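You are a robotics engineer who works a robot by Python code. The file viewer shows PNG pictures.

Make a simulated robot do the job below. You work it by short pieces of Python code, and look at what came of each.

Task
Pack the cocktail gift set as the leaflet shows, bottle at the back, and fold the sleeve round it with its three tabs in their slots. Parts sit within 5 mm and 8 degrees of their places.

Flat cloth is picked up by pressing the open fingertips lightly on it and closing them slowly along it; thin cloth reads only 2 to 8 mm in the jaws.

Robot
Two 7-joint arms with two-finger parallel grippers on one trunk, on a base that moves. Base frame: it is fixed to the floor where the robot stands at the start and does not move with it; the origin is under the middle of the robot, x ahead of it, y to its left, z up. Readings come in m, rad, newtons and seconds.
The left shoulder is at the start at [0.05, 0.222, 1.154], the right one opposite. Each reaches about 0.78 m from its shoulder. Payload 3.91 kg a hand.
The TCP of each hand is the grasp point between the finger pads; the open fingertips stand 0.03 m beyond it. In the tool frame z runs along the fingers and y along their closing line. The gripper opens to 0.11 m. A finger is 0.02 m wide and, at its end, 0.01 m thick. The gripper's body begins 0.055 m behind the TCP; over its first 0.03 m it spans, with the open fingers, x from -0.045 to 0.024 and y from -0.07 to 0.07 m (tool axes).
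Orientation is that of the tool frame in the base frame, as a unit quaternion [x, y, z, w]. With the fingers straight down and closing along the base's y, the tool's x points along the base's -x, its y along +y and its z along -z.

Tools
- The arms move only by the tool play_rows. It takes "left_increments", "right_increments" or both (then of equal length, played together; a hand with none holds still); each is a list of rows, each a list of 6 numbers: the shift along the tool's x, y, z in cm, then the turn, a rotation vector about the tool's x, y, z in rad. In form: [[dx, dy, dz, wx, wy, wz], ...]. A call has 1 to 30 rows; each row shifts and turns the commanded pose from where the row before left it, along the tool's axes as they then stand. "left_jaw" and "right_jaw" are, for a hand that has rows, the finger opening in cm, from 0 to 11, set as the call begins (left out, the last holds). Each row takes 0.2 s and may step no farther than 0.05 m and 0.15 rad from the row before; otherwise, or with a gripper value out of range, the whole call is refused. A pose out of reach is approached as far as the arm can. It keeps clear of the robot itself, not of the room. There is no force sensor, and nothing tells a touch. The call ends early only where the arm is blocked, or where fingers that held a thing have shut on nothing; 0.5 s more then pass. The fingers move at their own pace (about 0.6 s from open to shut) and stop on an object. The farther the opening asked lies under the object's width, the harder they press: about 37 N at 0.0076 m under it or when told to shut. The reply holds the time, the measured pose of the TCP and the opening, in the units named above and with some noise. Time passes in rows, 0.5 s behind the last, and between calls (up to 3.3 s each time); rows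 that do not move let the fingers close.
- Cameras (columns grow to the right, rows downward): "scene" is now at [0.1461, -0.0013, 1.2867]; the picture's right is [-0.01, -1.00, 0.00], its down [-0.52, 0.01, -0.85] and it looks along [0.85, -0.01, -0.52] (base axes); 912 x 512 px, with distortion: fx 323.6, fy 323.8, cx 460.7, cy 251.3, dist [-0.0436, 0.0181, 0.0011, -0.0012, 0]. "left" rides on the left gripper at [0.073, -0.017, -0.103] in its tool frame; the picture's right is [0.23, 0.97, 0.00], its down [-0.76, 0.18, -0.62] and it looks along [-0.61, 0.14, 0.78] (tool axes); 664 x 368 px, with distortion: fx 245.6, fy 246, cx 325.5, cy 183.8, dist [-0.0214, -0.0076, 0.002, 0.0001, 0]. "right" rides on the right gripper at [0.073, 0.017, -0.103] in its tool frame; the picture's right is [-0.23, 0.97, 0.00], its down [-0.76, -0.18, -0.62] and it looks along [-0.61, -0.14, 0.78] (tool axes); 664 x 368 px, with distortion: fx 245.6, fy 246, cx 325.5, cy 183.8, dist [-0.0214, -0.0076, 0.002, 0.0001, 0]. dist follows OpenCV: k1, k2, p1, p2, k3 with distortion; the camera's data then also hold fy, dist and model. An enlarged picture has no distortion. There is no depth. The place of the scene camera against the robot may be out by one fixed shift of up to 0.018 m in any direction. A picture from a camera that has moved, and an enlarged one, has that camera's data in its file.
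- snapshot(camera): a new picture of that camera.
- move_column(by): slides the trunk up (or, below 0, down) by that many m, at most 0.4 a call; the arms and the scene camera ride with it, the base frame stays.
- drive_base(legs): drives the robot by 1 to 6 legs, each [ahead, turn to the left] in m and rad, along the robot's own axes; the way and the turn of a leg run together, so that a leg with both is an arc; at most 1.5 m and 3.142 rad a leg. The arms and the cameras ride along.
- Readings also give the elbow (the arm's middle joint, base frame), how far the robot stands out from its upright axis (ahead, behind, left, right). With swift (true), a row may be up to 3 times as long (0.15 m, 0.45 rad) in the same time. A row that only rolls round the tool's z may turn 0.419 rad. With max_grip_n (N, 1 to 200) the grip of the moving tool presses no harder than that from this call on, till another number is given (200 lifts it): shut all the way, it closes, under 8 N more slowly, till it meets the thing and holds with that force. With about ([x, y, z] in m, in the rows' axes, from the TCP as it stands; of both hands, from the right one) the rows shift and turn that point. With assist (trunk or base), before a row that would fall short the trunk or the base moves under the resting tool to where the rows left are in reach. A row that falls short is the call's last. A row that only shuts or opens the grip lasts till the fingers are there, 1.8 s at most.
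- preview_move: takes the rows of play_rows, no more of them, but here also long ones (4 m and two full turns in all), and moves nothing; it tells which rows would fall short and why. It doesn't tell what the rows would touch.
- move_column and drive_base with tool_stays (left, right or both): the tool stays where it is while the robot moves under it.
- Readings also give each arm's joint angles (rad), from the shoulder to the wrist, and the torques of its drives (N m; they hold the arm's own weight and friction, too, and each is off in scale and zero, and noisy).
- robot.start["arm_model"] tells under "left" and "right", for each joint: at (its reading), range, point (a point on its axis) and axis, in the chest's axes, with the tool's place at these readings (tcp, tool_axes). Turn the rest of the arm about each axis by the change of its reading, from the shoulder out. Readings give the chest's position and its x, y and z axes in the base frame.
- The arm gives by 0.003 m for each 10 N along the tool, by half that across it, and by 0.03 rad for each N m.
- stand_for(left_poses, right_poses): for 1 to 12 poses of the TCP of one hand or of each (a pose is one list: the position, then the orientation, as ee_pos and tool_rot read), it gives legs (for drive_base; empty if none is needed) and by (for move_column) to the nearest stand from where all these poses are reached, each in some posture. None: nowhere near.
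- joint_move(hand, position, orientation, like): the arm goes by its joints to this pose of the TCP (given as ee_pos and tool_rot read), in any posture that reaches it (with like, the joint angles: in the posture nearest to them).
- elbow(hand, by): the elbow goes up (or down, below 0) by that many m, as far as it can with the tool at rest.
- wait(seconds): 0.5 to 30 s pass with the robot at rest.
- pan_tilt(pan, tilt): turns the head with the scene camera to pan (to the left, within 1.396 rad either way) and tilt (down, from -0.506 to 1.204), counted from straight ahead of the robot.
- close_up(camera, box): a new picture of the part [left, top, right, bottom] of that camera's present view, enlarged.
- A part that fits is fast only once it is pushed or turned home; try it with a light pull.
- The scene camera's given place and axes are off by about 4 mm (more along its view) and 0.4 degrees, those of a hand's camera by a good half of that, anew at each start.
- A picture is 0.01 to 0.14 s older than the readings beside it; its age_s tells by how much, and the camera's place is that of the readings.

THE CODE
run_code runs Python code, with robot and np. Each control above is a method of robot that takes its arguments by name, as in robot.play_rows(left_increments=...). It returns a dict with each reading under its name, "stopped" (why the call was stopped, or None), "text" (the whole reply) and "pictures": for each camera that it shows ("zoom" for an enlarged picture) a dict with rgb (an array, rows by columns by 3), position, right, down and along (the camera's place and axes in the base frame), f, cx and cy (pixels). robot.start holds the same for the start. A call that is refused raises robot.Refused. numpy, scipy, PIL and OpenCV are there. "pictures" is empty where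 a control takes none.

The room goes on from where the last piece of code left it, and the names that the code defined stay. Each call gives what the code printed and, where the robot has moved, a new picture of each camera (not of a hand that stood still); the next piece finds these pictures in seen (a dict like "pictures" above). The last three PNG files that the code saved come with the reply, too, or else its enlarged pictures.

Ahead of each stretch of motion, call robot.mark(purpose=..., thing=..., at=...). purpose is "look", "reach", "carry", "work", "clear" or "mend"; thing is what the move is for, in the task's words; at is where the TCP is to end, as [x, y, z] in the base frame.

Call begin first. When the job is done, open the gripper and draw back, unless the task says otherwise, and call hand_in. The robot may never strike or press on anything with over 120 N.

Request:
begin()

```text
The code runs in /workdir/runs/start0.
t: 0.0
left_ee_pos: [0.3844, 0.1209, 1.1097]
left_tool_rot: [0.0, 1.0, -0.001, 0.0]
left_opening: 0.11
left_joint angles: [1.937, 0.646, -1.517, 1.874, -1.204, 1.74, -1.873]
left_joint torques: [10.29, -1.51, 4.81, -1.73, 0.16, -0.01, -0.06]
left_elbow: [0.2832, 0.3884, 1.2458]
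right_ee_pos: [0.3603, -0.1813, 1.0669]
right_tool_rot: [0.001, 1.0, 0.0, 0.0]
right_opening: 0.1101
right_joint angles: [1.45, 0.82, -1.051, 2.089, -1.422, 1.986, -1.864]
right_joint torques: [10.1, -0.52, 3.71, -0.91, 0.1, 0.0, -0.01]
right_elbow: [0.2654, -0.4285, 1.139]
trunk travel left (down, up): [-0.396, 0.086]
robot x, y, heading: [0.0014, 0.0013, -0.001]
stands out: [0.43, 0.293, 0.444, 0.497]
chest position: [-0.0005, -0.0007, 1.1541]
chest axes: [[1.0, 0.0, 0.0], [0.0, 1.0, 0.0], [0.0, 0.0, 1.0]]
head pan, tilt: [-0.012, 0.552]
at 0 s; pictures: scene, right, left
```

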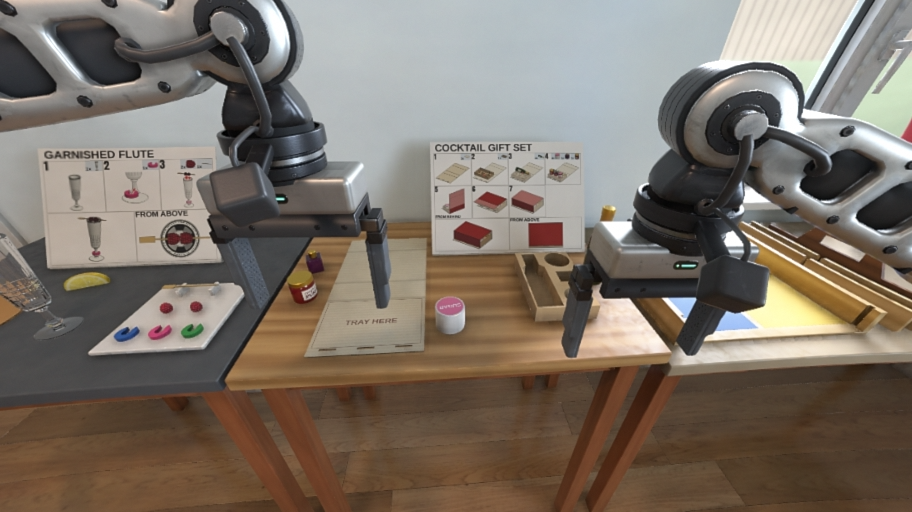

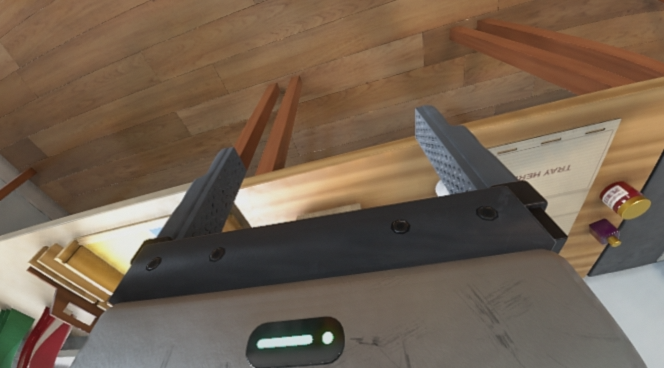

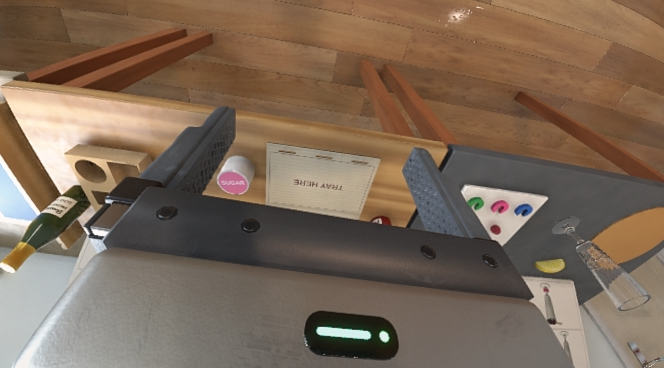

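```python
from PIL import Image
import cv2, json
print(robot.start.keys())
print(robot.start["arm_model"])
def zoom(cam, box, name=None):
    r = robot.close_up(camera=cam, box=box)
    p = r["pictures"]["zoom"]
    if name: Image.fromarray(p["rgb"]).save(name)
    return p
z1=zoom("scene",[425,135,595,260],"z1.png")
print(z1['rgb'].shape,{k:v for k,v in z1.items() if k!='rgb'})
z2=zoom("scene",[428,150,512,190],"z2.png")
z3=zoom("scene",[502,150,586,190],"z3.png")
```

```text
dict_keys(['stopped', 'text', 't', 'left_ee_pos', 'left_tool_rot', 'left_opening', 'left_joint angles', 'left_joint torques', 'left_elbow', 'right_ee_pos', 'right_tool_rot', 'right_opening', 'right_joint angles', 'right_joint torques', 'right_elbow', 'trunk travel left (down, up)', 'robot x, y, heading', 'stands out', 'chest position', 'chest axes', 'head pan, tilt', 'pictures', 'arm_model'])
{'left': {'at': [1.93801, 0.64664, -1.51669, 1.87466, -1.20515, 1.73974, -1.87326], 'range': [[-1.15192, 2.96706], [-0.40143, 2.56563], [-2.56563, 2.56563], [0.03491, 2.51327], [-2.86234, 2.86234], [-2.00713, 2.00713], [-3.00197, 3.00197]], 'point': [[0.05, 0.1578, 0.0], [0.05, 0.2222, 0.0], [0.1165, 0.276, 0.0256], [0.2825, 0.3856, 0.0906], [0.3271, 0.3056, 0.1132], [0.3848, 0.1214, 0.1462], [0.3848, 0.1214, 0.0912]], 'axis': [[0.0, -1.0, 0.0], [-0.359, 0.0, 0.9333], [-0.745, -0.6024, -0.2865], [0.3889, -0.0432, -0.9203], [-0.2943, 0.9408, -0.1685], [0.9544, 0.2987, 0.0007], [-0.0007, 0.0001, 1.0]], 'slides': [False, False, False, False, False, False, False], 'tcp': [0.3849, 0.1214, -0.0438], 'tool_axes': [[-1.0, -0.0008, -0.0007], [-0.0008, 1.0, -0.0001], [0.0007, -0.0001, -1.0]]}, 'right': {'at': [1.45054, 0.81996, -1.04999, 2.08829, -1.42209, 1.98549, -1.86349], 'range': [[-1.15192, 2.96706], [-0.40143, 2.56563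], [-2.56563, 2.56563], [0.03491, 2.51327], [-2.86234, 2.86234], [-2.00713, 2.00713], [-3.00197, 3.00197]], 'point': [[0.05, -0.1578, 0.0], [0.05, -0.2222, 0.0], [0.1105, -0.2875, -0.0073], [0.2654, -0.428, -0.016], [0.3083, -0.3541, 0.0239], [0.3599, -0.1825, 0.103], [0.36, -0.1825, 0.048]], 'axis': [[0.0, -1.0, 0.0], [-0.1199, 0.0, -0.9928], [0.6773, -0.7311, -0.0818], [-0.2572, -0.3395, 0.9048], [0.2639, 0.876, 0.4037], [-0.9575, 0.2885, -0.0002], [0.0004, 0.0007, -1.0]], 'slides': [False, False, False, False, False, False, False], 'tcp': [0.36, -0.1824, -0.087], 'tool_axes': [[-1.0, -0.0001, -0.0004], [-0.0001, 1.0, 0.0007], [0.0004, 0.0007, -1.0]]}}
(514, 912, 3) {'position': array([ 0.1461, -0.0013,  1.2867]), 'right': array([-0.0127, -0.9999,  0.    ]), 'down': array([-0.5241,  0.0067, -0.8517]), 'along': array([ 0.8516, -0.0108, -0.5241]), 'f': 1313.2, 'cx': 252.3, 'cy': 478.4, 'age_s': 0.046}
at 0 s; pictures: z1.png, z2.png, z3.png
```

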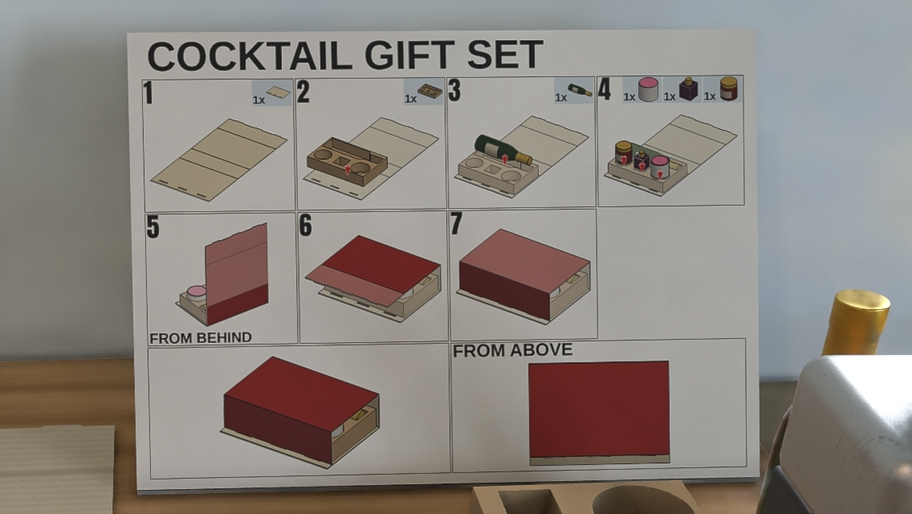

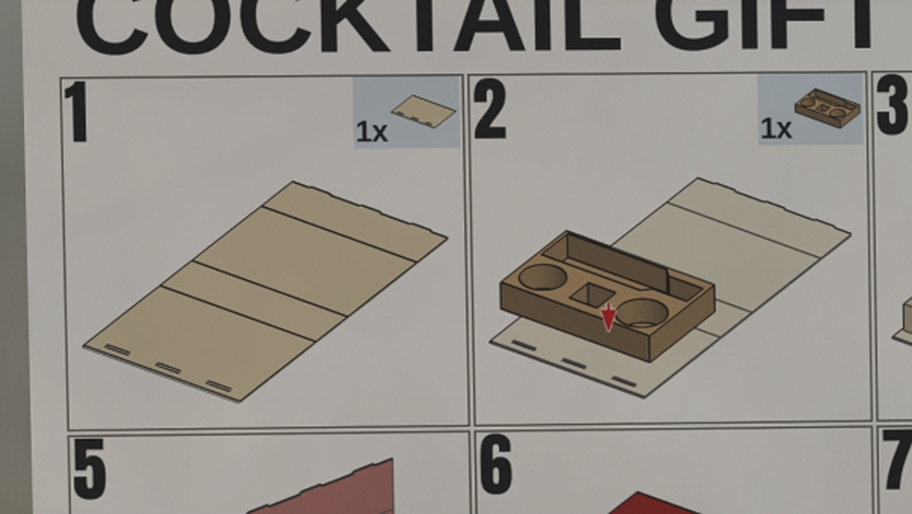

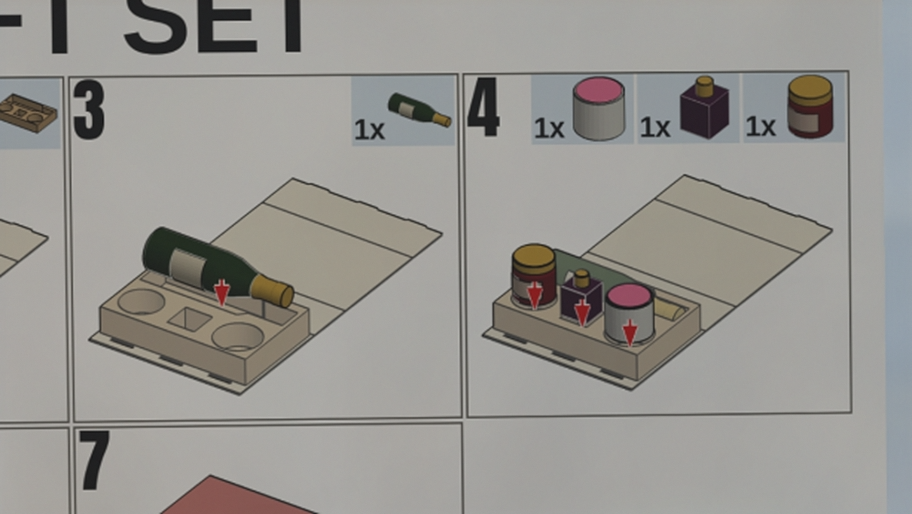

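```python
z1=zoom("scene",[430,182,512,222],"z1.png")
z2=zoom("scene",[440,212,510,255],"z2.png")
z3=zoom("scene",[270,225,490,370],"z3.png")
```

```text
at 0 s; pictures: z1.png, z2.png, z3.png
```

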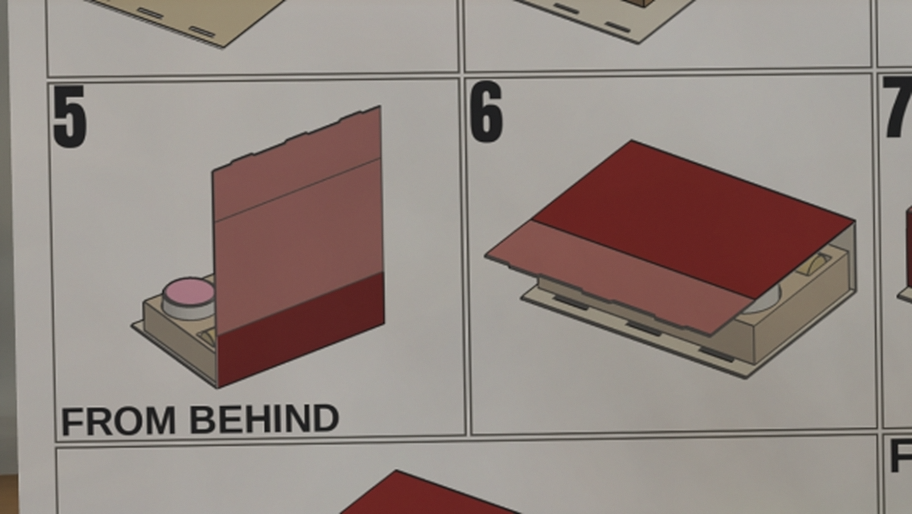

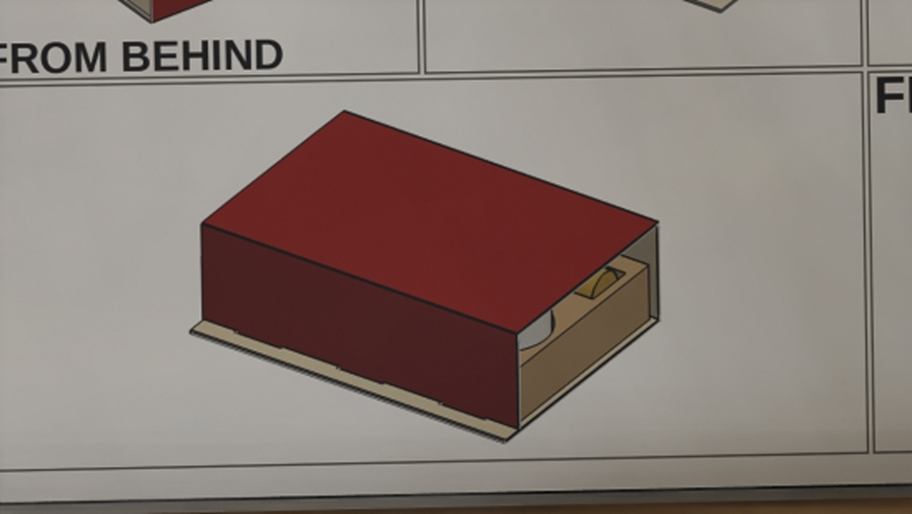

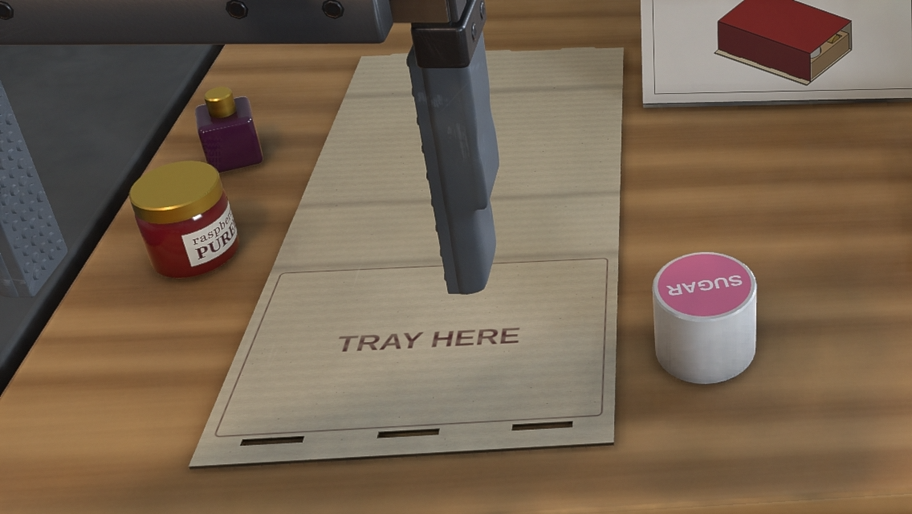

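```python
z4=zoom("scene",[495,235,625,335],"z1.png")
z5=zoom("scene",[295,295,435,365],"z2.png")
z6=zoom("scene",[325,230,435,290],"z3.png")
```

```text
at 0 s; pictures: z1.png, z2.png, z3.png
```

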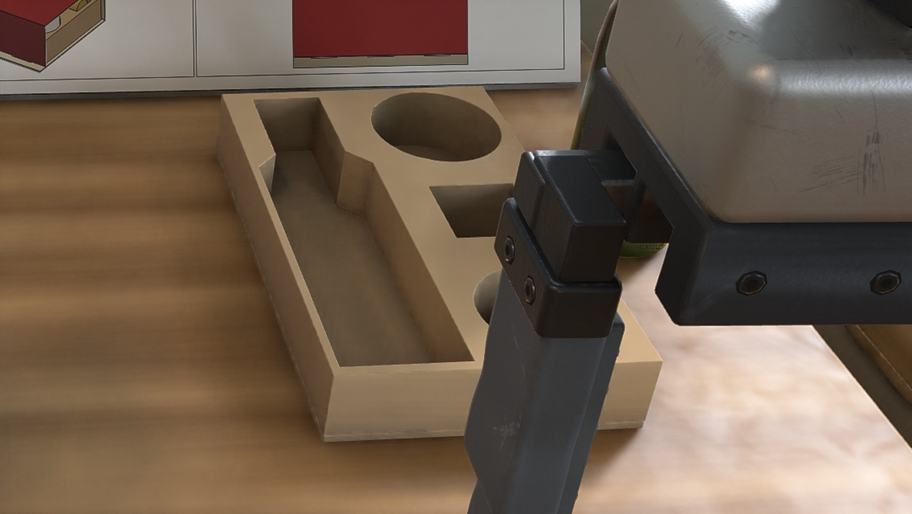

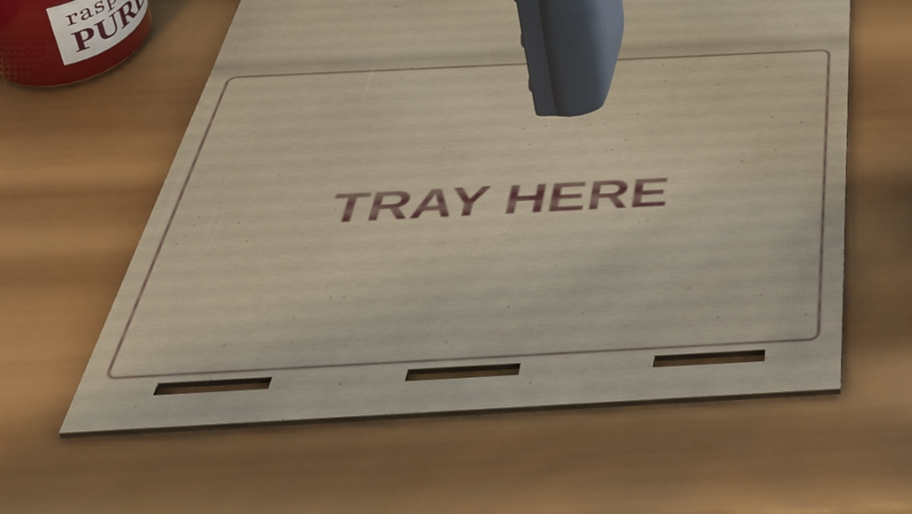

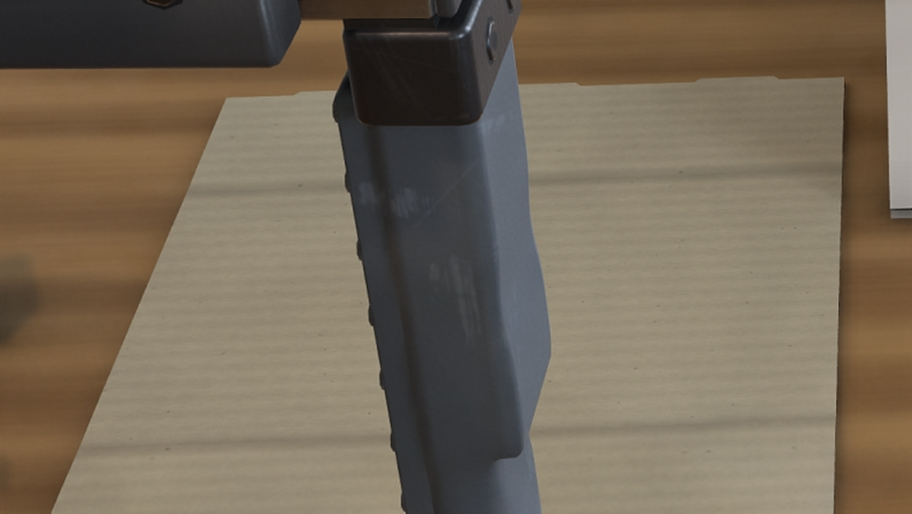

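```python
z7=zoom("left",[0,130,180,290],"z1.png")
z8=zoom("left",[210,130,400,235],"z2.png")
z9=zoom("right",[480,100,664,260],"z3.png")
```

```text
at 0 s; pictures: z1.png, z2.png, z3.png
```

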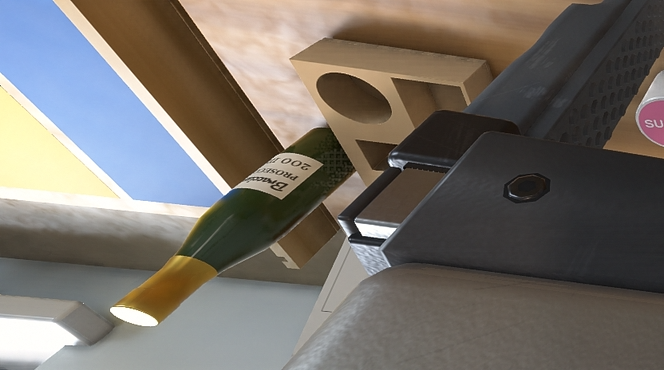

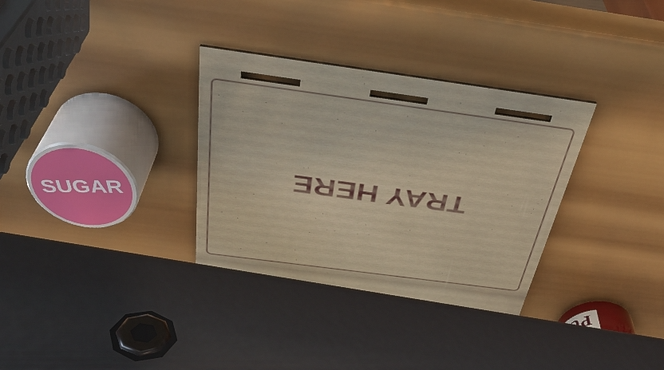

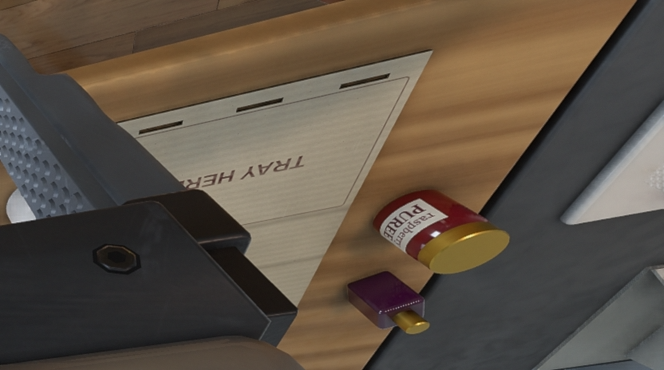

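```python
np.set_printoptions(precision=4,suppress=True,linewidth=150)
def ray(p,u,v):
    if 'dist' in p and p.get('dist') is not None:
        K=np.array([[p['f'],0,p['cx']],[0,p.get('fy',p['f']),p['cy']],[0,0,1]])
        a,b=cv2.undistortPoints(np.array([[[u,v]]],float),K,np.array(p['dist'],float))[0,0]
    else:
        a=(u-p['cx'])/p['f']; b=(v-p['cy'])/p['f']
    d=np.array(p['along'])+a*np.array(p['right'])+b*np.array(p['down'])
    return np.array(p['position'],float), d/np.linalg.norm(d)
def tri(*obs):
    A=np.zeros((3,3));b=np.zeros(3);rs=[]
    for p,u,v in obs:
        o,d=ray(p,u,v);M=np.eye(3)-np.outer(d,d);A+=M;b+=M@o;rs.append((o,M))
    x=np.linalg.solve(A,b)
    return x,np.array([np.linalg.norm(M@(x-o)) for o,M in rs])
def onz(p,u,v,z):
    o,d=ray(p,u,v);return o+d*(z-o[2])/d[2]
def proj(p,X):
    X=np.atleast_2d(X)-np.array(p['position'])
    c=np.stack([X@np.array(p['right']),X@np.array(p['down']),X@np.array(p['along'])],1)
    a=c[:,0]/c[:,2];b=c[:,1]/c[:,2]
    if p.get('dist') is not None:
        k1,k2,p1,p2,k3=p['dist'];r2=a*a+b*b;rad=1+k1*r2+k2*r2*r2+k3*r2**3
        a,b=a*rad+2*p1*a*b+p2*(r2+2*a*a), b*rad+p1*(r2+2*b*b)+2*p2*a*b
    return np.stack([p['cx']+p['f']*a,p['cy']+p.get('fy',p['f'])*b],1)
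print({k:v for k,v in robot.start['pictures']['left'].items() if k!='rgb'})
print({k:v for k,v in z8.items() if k!='rgb'})
print({k:v for k,v in z9.items() if k!='rgb'})
print('NL',tri((z5,60,433),(z8,597,102),(z9,433,50)),tri((z8,597,102),(z9,433,50)),tri((z5,60,433),(z8,597,102)))
print('NR',tri((z5,841,389),(z8,200,45)))
for n,a,b,c in [('s1',(213,386),(524,115),(365,81)),('s2',(463,372),(399,97),(260,104)),('s3',(709,358),(271,79),(161,127))]:
    print(n,tri((z5,*a),(z8,*b),(z9,*c)),tri((z8,*b),(z9,*c)),tri((z5,*a),(z8,*b)))
```

```text
{'position': array([0.3116, 0.1053, 1.2129]), 'right': array([-0.2274,  0.9739,  0.0003]), 'down': array([0.7607, 0.1775, 0.6244]), 'along': array([ 0.608 ,  0.1422, -0.7811]), 'f': 245.6, 'cx': 325.5, 'cy': 183.8, 'fy': 246.0, 'dist': array([-0.0214, -0.0076,  0.002 ,  0.0001,  0.    ]), 'model': 'radial', 'age_s': 0.052}
{'position': array([0.3116, 0.1053, 1.2129]), 'right': array([-0.2274,  0.9739,  0.0003]), 'down': array([0.7607, 0.1775, 0.6244]), 'along': array([ 0.608 ,  0.1422, -0.7811]), 'f': 853.1, 'cx': 404.0, 'cy': 190.2, 'age_s': 0.052}
{'position': array([ 0.2866, -0.1651,  1.1705]), 'right': array([0.229 , 0.9734, 0.0005]), 'down': array([ 0.7609, -0.1794,  0.6235]), 'along': array([ 0.607 , -0.1425, -0.7818]), 'f': 512.6, 'cx': -224.4, 'cy': 197.3, 'age_s': 0.051}
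NL (array([0.5433, 0.2734, 0.8113]), array([0.0085, 0.0054, 0.0035])) (array([0.5413, 0.2695, 0.8094]), array([0.0015, 0.0015])) (array([0.5084, 0.25  , 0.8624]), array([0.0024, 0.0024]))
NR (array([0.5278, 0.0564, 0.8525]), array([0.0002, 0.0002]))
s1 (array([0.5601, 0.2362, 0.8113]), array([0.0082, 0.005 , 0.0035])) (array([0.5582, 0.2324, 0.8097]), array([0.001, 0.001])) (array([0.5248, 0.2178, 0.8606]), array([0.0019, 0.0019]))
s2 (array([0.5632, 0.1645, 0.8125]), array([0.0087, 0.0048, 0.0041])) (array([0.5616, 0.1608, 0.8104]), array([0.0005, 0.0005])) (array([0.5299, 0.155 , 0.859 ]), array([0.0013, 0.0013]))
s3 (array([0.5677, 0.0936, 0.8128]), array([0.0088, 0.0047, 0.0044])) (array([0.5663, 0.0899, 0.8103]), array([0.0006, 0.0006])) (array([0.5369, 0.0921, 0.855 ]), array([0.0006, 0.0006]))
at 0 s; pictures: none, as the robot has not moved
```

```python
f1=zoom("scene",[200,190,410,320],"z1.png")
f2=zoom("scene",[545,255,735,365],"z2.png")
f3=zoom("scene",[60,265,320,400],"z3.png")
```

```text
at 0 s; pictures: z1.png, z2.png, z3.png
```

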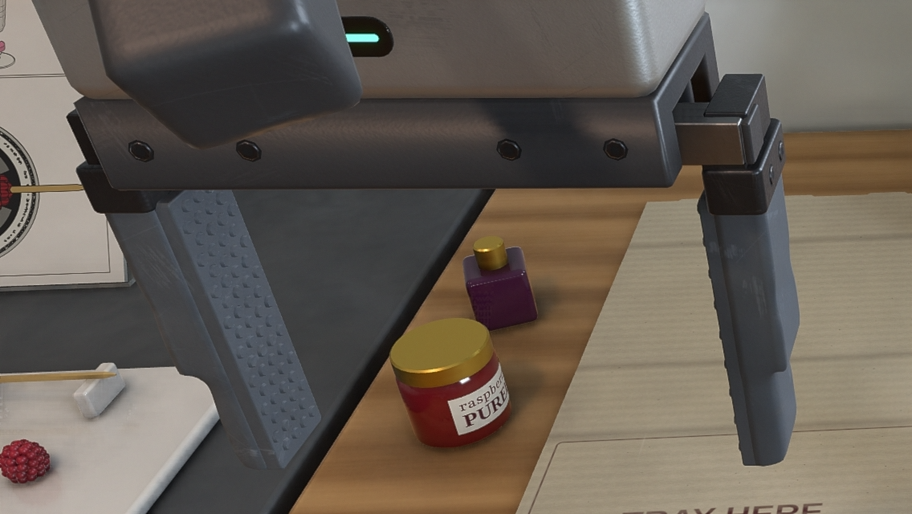

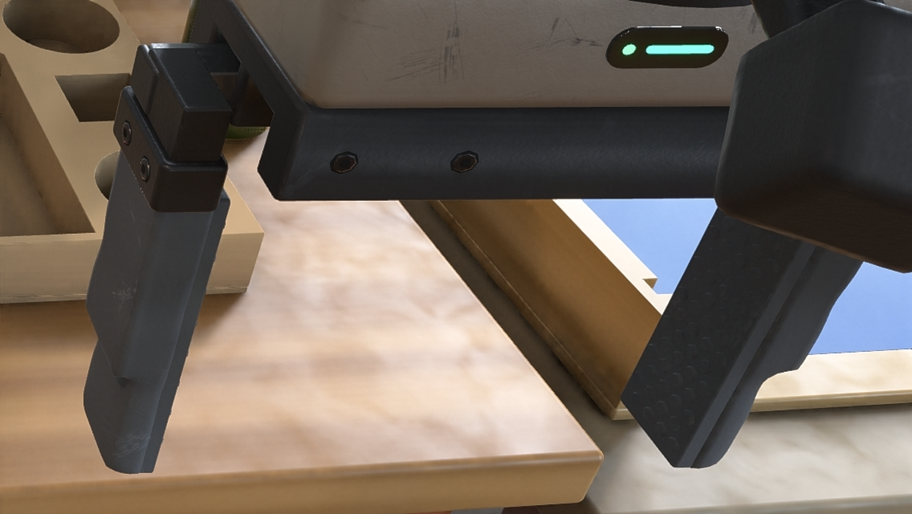

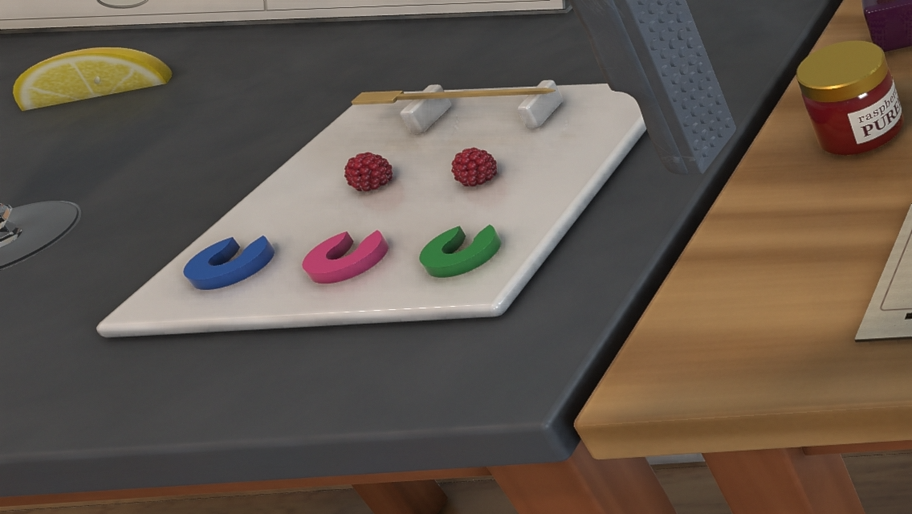

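```python
f4=zoom("left",[420,130,600,280],"z1.png")
f5=zoom("left",[0,60,170,200],"z2.png")
f6=zoom("scene",[600,320,720,390],"z3.png")
```

```text
at 0 s; pictures: z1.png, z2.png, z3.png
```

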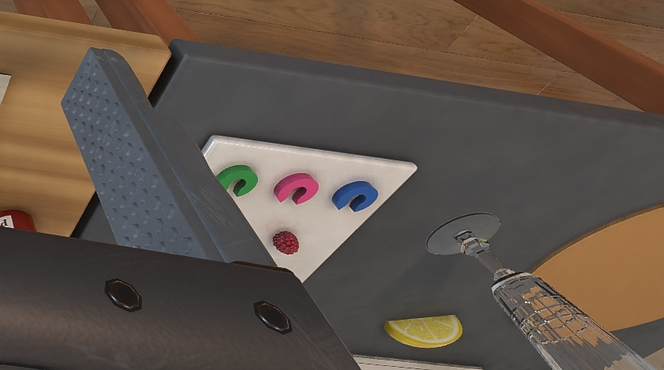

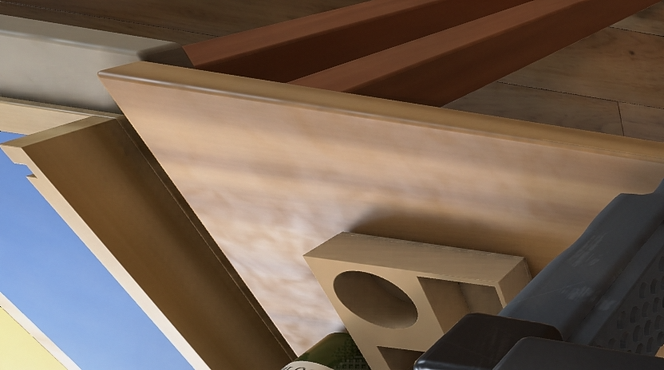

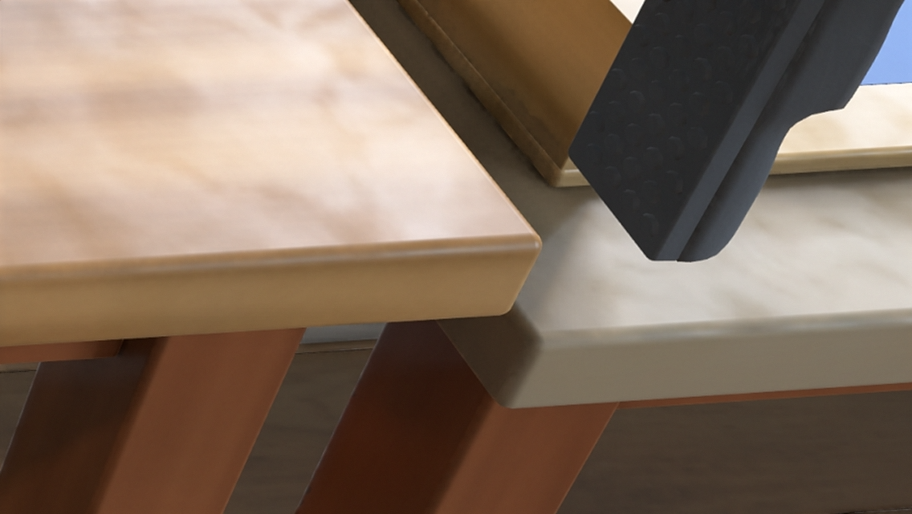

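```python
from scipy.spatial.transform import Rotation as Rot, Slerp
from scipy.optimize import least_squares
S=robot.start
CAL={'scene':np.zeros(6),'left':np.zeros(6),'right':np.zeros(6)}
def cor(p,cam,cal=None):
    c=(cal or CAL)[cam]
    R=np.stack([p['right'],p['down'],p['along']],1)
    q=dict(p)
    q['position']=np.array(p['position'])+R@c[:3]
    R2=R@Rot.from_rotvec(c[3:]).as_matrix()
    q['right'],q['down'],q['along']=R2.T
    return q
def T(s,h): return np.array(s[h+'_ee_pos']),Rot.from_quat(s[h+'_tool_rot']).as_matrix()
pr=S['pictures']['right']
free={ 'NL':[('scene',z5,60,433),('left',z8,597,103),('right',z9,433,50.5)],
 'NR':[('scene',z5,841,389),('left',z8,200,46)],
 's1':[('scene',z5,213,386),('left',z8,524,115),('right',z9,365,81)],
 's2':[('scene',z5,463,372),('left',z8,399,97),('right',z9,260,104)],
 's3':[('scene',z5,709,358),('left',z8,271,79),('right',z9,161,127)],
 'rasp':[('scene',f3,368,172),('left',f4,286,242)],
 'plate':[('scene',f3,98,328),('left',f4,416,167)],
 'tabR':[('scene',f6,540,240),('left',f5,99,74)],
 'trayNR':[('scene',z4,661,361),('left',f5,304,255)],
 'trayNRb':[('scene',z4,642,427),('left',f5,341,231)],
 'jar':[('scene',f1,440,345),('right',z9,470,251)],
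 'cap':[('scene',f1,488,244),('right',z9,418,327.5)],
}
names=list(free)
X0=np.array([tri(*[(p,u,v) for c,p,u,v in free[n]])[0] for n in names])
tool=[('left','scene',f1,321,419,lambda g:[-g[0],.055,.03]),('left','scene',f1,281,468,lambda g:[g[0],.055,.03]),
('left','left',f4,61,103,lambda g:[-g[0],.055,.03]),('left','left',f4,90,48,lambda g:[g[0],.055,.03]),
('right','scene',f2,621,399,lambda g:[-g[0],-.055,.03]),('right','scene',f2,673,467,lambda g:[g[0],-.055,.03]),
('left','scene',f1,141,151,lambda g:[g[1],g[3],g[2]]),('left','scene',f1,249,151,lambda g:[g[1],g[4],g[2]]),('left','scene',f1,509,150,lambda g:[g[1],-g[4],g[2]]),('left','scene',f1,616,149,lambda g:[g[1],-g[3],g[2]]),
('left','left',f4,273,317,lambda g:[g[1],g[3],g[2]]),('left','left',f4,124,295,lambda g:[g[1],g[4],g[2]]),('left','left',z8,143,337,lambda g:[g[1],-g[4],g[2]]),('left','left',z7,527,188,lambda g:[g[1],-g[3],g[2]]),
('right','scene',f2,344,162,lambda g:[g[1],g[3],g[2]]),('right','scene',f2,464,162,lambda g:[g[1],g[4],g[2]]),
('right','right',pr,487,214,lambda g:[g[1],g[3],g[2]]),('right','right',pr,400,226,lambda g:[g[1],g[4],g[2]]),('right','right',pr,216,254,lambda g:[g[1],-g[4],g[2]]),('right','right',pr,153,263,lambda g:[g[1],-g[3],g[2]])]
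def res(x):
    cal={'scene':x[:6],'left':x[6:12],'right':x[12:18]};g=x[18:23];X=x[23:].reshape(-1,3)
    r=list(x[:3]/.01)+list(x[3:6]/.006)+list(x[6:9]/.002)+list(x[9:12]/.0035)+list(x[12:15]/.002)+list(x[15:18]/.0035)
    for n,P in zip(names,X):
        for c,p,u,v in free[n]: r+=list((proj(cor(p,c,cal),P)[0]-[u,v])/p['f']/.0015)
    for h,c,p,u,v,fn in tool:
        t,R=T(S,h);r+=list((proj(cor(p,c,cal),t+R@np.array(fn(g)))[0]-[u,v])/p['f']/.005)
    r+=list((X[:5,2]-X[:5,2].mean())/.0003)
    return np.array(r)
o=least_squares(res,np.r_[np.zeros(18),.01,.024,-.06,.05,.03,X0.ravel()],x_scale=.01)
x=o.x;print(x[:18].reshape(3,6),x[18:23],o.cost)
for n,P in zip(names,x[23:].reshape(-1,3)):print(n,P)
print(np.round(o.fun,1))
print(np.sqrt(np.diag(np.linalg.inv(o.jac.T@o.jac)))[:29])
CAL={'scene':x[:6],'left':x[6:12],'right':x[12:18]}
```

```text
[[ 0.0081  0.0015 -0.0016 -0.005   0.0048 -0.0033]
 [-0.0012  0.0004 -0.0017 -0.0023 -0.0023  0.0002]
 [ 0.0016  0.0012  0.0012  0.0004  0.0049 -0.0019]] [ 0.0093  0.0223 -0.0623  0.0457  0.0251] 6.951372499811443
NL [0.5382 0.2648 0.8177]
NR [0.5512 0.0491 0.8177]
s1 [0.5543 0.2282 0.8177]
s2 [0.5581 0.1581 0.8178]
s3 [0.5627 0.0883 0.8178]
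rasp [0.6479 0.5902 0.8374]
plate [0.5424 0.6525 0.826 ]
tabR [ 0.5413 -0.4128  0.8139]
trayNR [ 0.6318 -0.3011  0.8523]
trayNRb [ 0.6304 -0.3009  0.8191]
jar [0.7087 0.3286 0.8689]
cap [0.818  0.3436 0.8674]
[ 0.8  0.2 -0.2 -0.8  0.8 -0.5 -0.6  0.2 -0.9 -0.6 -0.7  0.   0.8  0.6  0.6  0.1  1.4 -0.6  0.3 -0.3 -0.7  0.7  0.4 -0.7  0.2 -0.2  0.1 -0.1 -0.1
 -0.2 -0.2  0.1  0.  -0.2 -0.   0.2  0.4 -0.3 -0.2  0.4  0.   0.1  0.5 -0.2 -0.3  0.2 -0.1 -0.1 -0.1 -0.1  0.   0.   0.   0.  -0.1  0.4 -0.1  0.2
 -0.1  0.2 -0.1  0.1  0.1 -0.3  0.1 -0.2 -0.   0.6  0.   0.4 -0.   0.1  0.   0.1 -0.  -0.4  0.3 -0.2 -0.2 -0.1 -0.2 -0.2  0.3 -0.3  0.3 -0.3 -0.1
  0.1 -0.2  0.1 -0.1  0.1 -0.2  0.1  0.1  0.2  0.2  0.2  0.1 -0.3 -0.3 -0.1 -0.1  0.  -0.1 -0.1 -0.3 -0.5  0.1  0.5  0.3  0.1  0.1  0.2 -0.2  0.
 -0.   0.1  0.1]
[0.0011 0.0011 0.0009 0.0027 0.0027 0.0017 0.0004 0.0006 0.0009 0.0025 0.0025 0.002  0.0003 0.0006 0.0009 0.0027 0.0021 0.0021 0.0005 0.0007 0.0008
 0.0005 0.0003 0.002  0.0019 0.0027 0.0021 0.001  0.0027]
at 0 s; pictures: none, as the robot has not moved
```

```python
ZT=0.815
def sc(p,u,v,z): return onz(cor(p,'scene'),u,v,z)
def height(p,cam,top,bot,zb):
    q=cor(p,cam);B=onz(q,*bot,zb);o,d=ray(q,*top)
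    s=((B-o)[:2]@d[:2])/(d[:2]@d[:2]);return B,o+s*d
print('tray h',height(z4,'scene',(334,367),(324,441),ZT),height(z4,'scene',(661,361),(642,427),ZT))
zt=0.851
for n,uv in dict(NL=(334,367),NR=(661,361),FL=(221,95),FR=(483,87),trNL=(340,365),trNR=(474,360),trSR=(376,163),trSL=(259,168),nkR=(346,152),nkL=(275,153),nkFL=(254,100),nkFR=(319,97),sqFL=(429,186),sqNL=(457,238),cF=(428,92),cN=(445,161),cL=(372,120),cR=(501,132)).items(): print(n,sc(z4,*uv,zt))
zs=0.8177
for n,(p,*uv) in dict(NL=(z5,60,433),NR=(z5,841,389),oNL=(z5,106,378),oNR=(z5,819,339),oFL=(z5,227,78),oFR=(z5,829,50),s1a=(z5,158,383),s1b=(z5,272,377),s1c=(z5,153,395),s1d=(z5,269,389),s3a=(z5,655,355),s3b=(z5,765,350),s3c=(z5,653,367),s3d=(z5,765,361),c2L=(z6,78,452),c2R=(z6,836,420),c3L=(z6,186,195),c3R=(z6,842,170),FL=(z6,226,98),FR=(z6,844,77),t3a=(z6,697,80),t3b=(z6,775,76),c1L=(z3,275,266),c1R=(z3,619,251)).items(): print('sl',n,sc(p,*uv,zs))
print('leaflet',sc(z6,890,217,ZT),sc(z4,580,88,ZT))
print('table back',sc(f1,800,133,ZT),sc(f1,910,130,ZT),'left', sc(f1,492,190,ZT),sc(f3,577,424,ZT),'NR',sc(f6,540,238,ZT),sc(f6,350,0,ZT))
a=zoom("scene",[390,215,450,262],"z1.png")
b=zoom("scene",[325,215,385,262],"z2.png")
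c=zoom("scene",[415,288,490,342],"z3.png")
```

```text
tray h (array([ 0.6275, -0.1715,  0.815 ]), array([ 0.6278, -0.1705,  0.8541])) (array([ 0.6342, -0.3031,  0.815 ]), array([ 0.6345, -0.3027,  0.8502]))
NL [ 0.6313 -0.1717  0.851 ]
NR [ 0.6336 -0.3022  0.851 ]
FL [ 0.8318 -0.1587  0.851 ]
FR [ 0.8384 -0.2916  0.851 ]
trNL [ 0.6324 -0.1743  0.851 ]
trNR [ 0.6349 -0.2281  0.851 ]
trSR [ 0.772  -0.2218  0.851 ]
trSL [ 0.7683 -0.1664  0.851 ]
nkR [ 0.7812 -0.2098  0.851 ]
nkL [ 0.7806 -0.1761  0.851 ]
nkFL [ 0.8271 -0.1743  0.851 ]
nkFR [ 0.8296 -0.2071  0.851 ]
sqFL [ 0.7533 -0.2417  0.851 ]
sqNL [ 0.7142 -0.2436  0.851 ]
cF [ 0.8339 -0.2626  0.851 ]
cN [ 0.7734 -0.2545  0.851 ]
cL [ 0.8086 -0.2286  0.851 ]
cR [ 0.7976 -0.2883  0.851 ]
sl NL [0.5378 0.2648 0.8177]
sl NR [0.5511 0.0493 0.8177]
sl oNL [0.5572 0.2595 0.8177]
sl oNR [0.5696 0.0572 0.8177]
sl oFL [0.6866 0.2678 0.8177]
sl oFR [0.6993 0.0654 0.8177]
sl s1a [0.5552 0.244  0.8177]
sl s1b [0.5571 0.2123 0.8177]
sl s1c [0.5509 0.2439 0.8177]
sl s1d [0.5527 0.2118 0.8177]
sl s3a [0.5641 0.1041 0.8177]
sl s3b [0.5656 0.0725 0.8177]
sl s3c [0.5596 0.104  0.8177]
sl s3d [0.5615 0.0721 0.8177]
sl c2L [0.7543 0.2778 0.8177]
sl c2R [0.7678 0.0625 0.8177]
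sl c3L [0.8926 0.2862 0.8177]
sl c3R [0.907  0.0712 0.8177]
sl FL [0.9566 0.2903 0.8177]
sl FR [0.9703 0.0752 0.8177]
sl t3a [0.9684 0.1271 0.8177]
sl t3b [0.9711 0.0998 0.8177]
sl c1L [0.6935 0.2732 0.8177]
sl c1R [0.7062 0.0586 0.8177]
leaflet [0.8818 0.0537 0.815 ] [ 0.8945 -0.3674  0.815 ]
table back [1.0746 0.1967 0.815 ] [1.0796 0.1065 0.815 ] left [0.9802 0.414  0.815 ] [0.4906 0.3807 0.815 ] NR [ 0.5414 -0.4125  0.815 ] [ 0.6283 -0.4075  0.815 ]
at 0 s; pictures: z1.png, z2.png, z3.png
```

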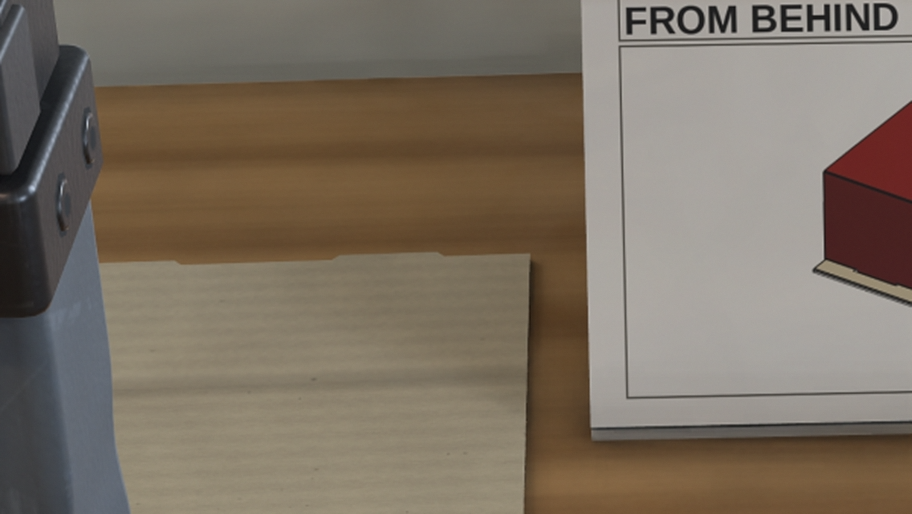

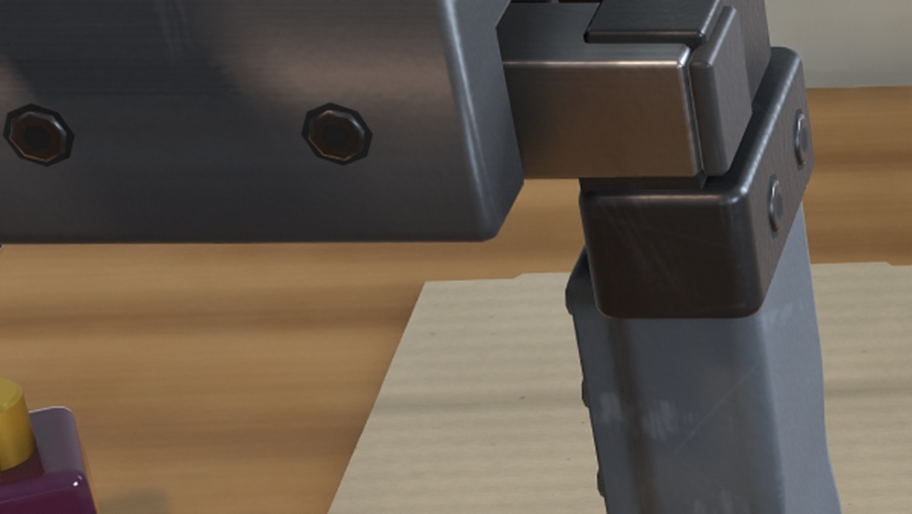

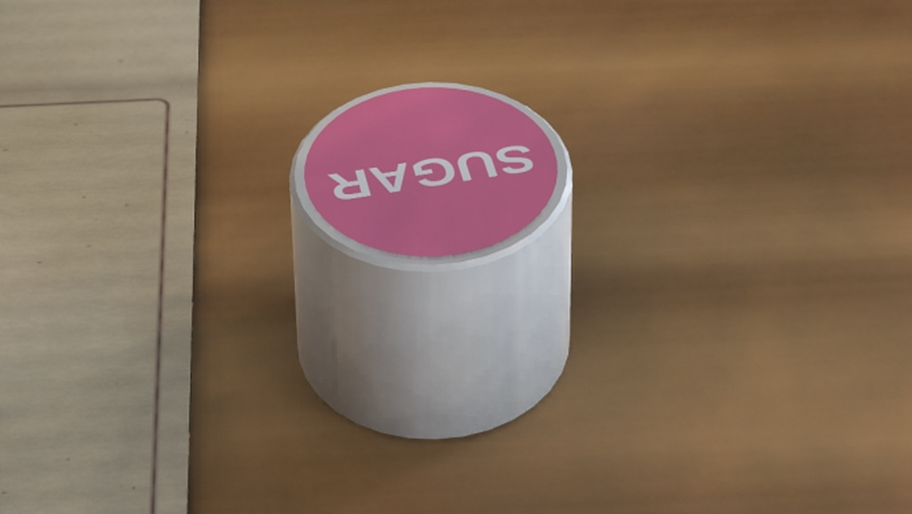

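```python
bz=zoom("scene",[580,195,640,290],"z1.png")
def Rz(a): return Rot.from_euler('z',a,degrees=True).as_matrix()
def Ry(a): return Rot.from_euler('y',a,degrees=True).as_matrix()
def Rx(a): return Rot.from_euler('x',a,degrees=True).as_matrix()
DOWN=np.diag([-1.,1,-1])
def P7(p,R): return [float(v) for v in list(p)+list(Rot.from_matrix(R).as_quat())]
for t in (0,10,20,35):
  for yaw in (90,-90):
    R=Rz(3.5)@Ry(t)@Rz(yaw)@DOWN
    n=Rz(3.5)@Ry(t)@np.array([-1,0,0])
    p=np.array([0.972,0.2,0.815])+0.055*n-0.03*R[:,2]
    r=robot.stand_for(left_poses=[P7(p,R)])
    print(t,yaw,p,R[:,2],r['text'])
r=robot.stand_for(right_poses=[P7([.735,-.235,.86],Rz(3.5)@DOWN),P7([.63,.165,.86],Rz(-86.5)@DOWN),P7([.665,.18,.88],Rz(93.5)@DOWN)],left_poses=[P7([.818,.343,.87],DOWN)])
print(r)
```

```text
0 90 [0.9171 0.1966 0.845 ] [ 0.  0. -1.] legs: [[0.3, 0.0], [0.0, -0.524]]
by: -0.1
0 -90 [0.9171 0.1966 0.845 ] [ 0.  0. -1.] legs: [[0.3, 0.0], [0.0, -0.524]]
by: -0.1
10 90 [0.9231 0.197  0.8541] [-0.1733 -0.0106 -0.9848] legs: [[0.0, 0.244], [0.3092, 0.0], [0.0, -1.292]]
by: 0.0
10 -90 [0.9231 0.197  0.8541] [-0.1733 -0.0106 -0.9848] legs: [[0.0, 0.244], [0.3092, 0.0], [0.0, -1.292]]
by: 0.0
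20 90 [0.9307 0.1975 0.862 ] [-0.3414 -0.0209 -0.9397] legs: [[0.0, 0.244], [0.3092, 0.0], [0.0, -1.292]]
by: -0.1
20 -90 [0.9307 0.1975 0.862 ] [-0.3414 -0.0209 -0.9397] legs: [[0.0, 0.244], [0.3092, 0.0], [0.0, -1.292]]
by: -0.1
35 90 [0.9442 0.1983 0.8711] [-0.5725 -0.035  -0.8192] legs: [[0.0, 0.244], [0.3092, 0.0], [0.0, -1.292]]
by: -0.1
35 -90 [0.9442 0.1983 0.8711] [-0.5725 -0.035  -0.8192] legs: [[0.0, 0.244], [0.3092, 0.0], [0.0, -1.292]]
by: -0.1
{'stopped': None, 'text': 'legs: [[0.375, 0.0]]\nby: 0.0', 'legs': [[0.375, 0.0]], 'by': 0.0, 'pictures': {}}
at 0 s; pictures: scene, z1.png
```

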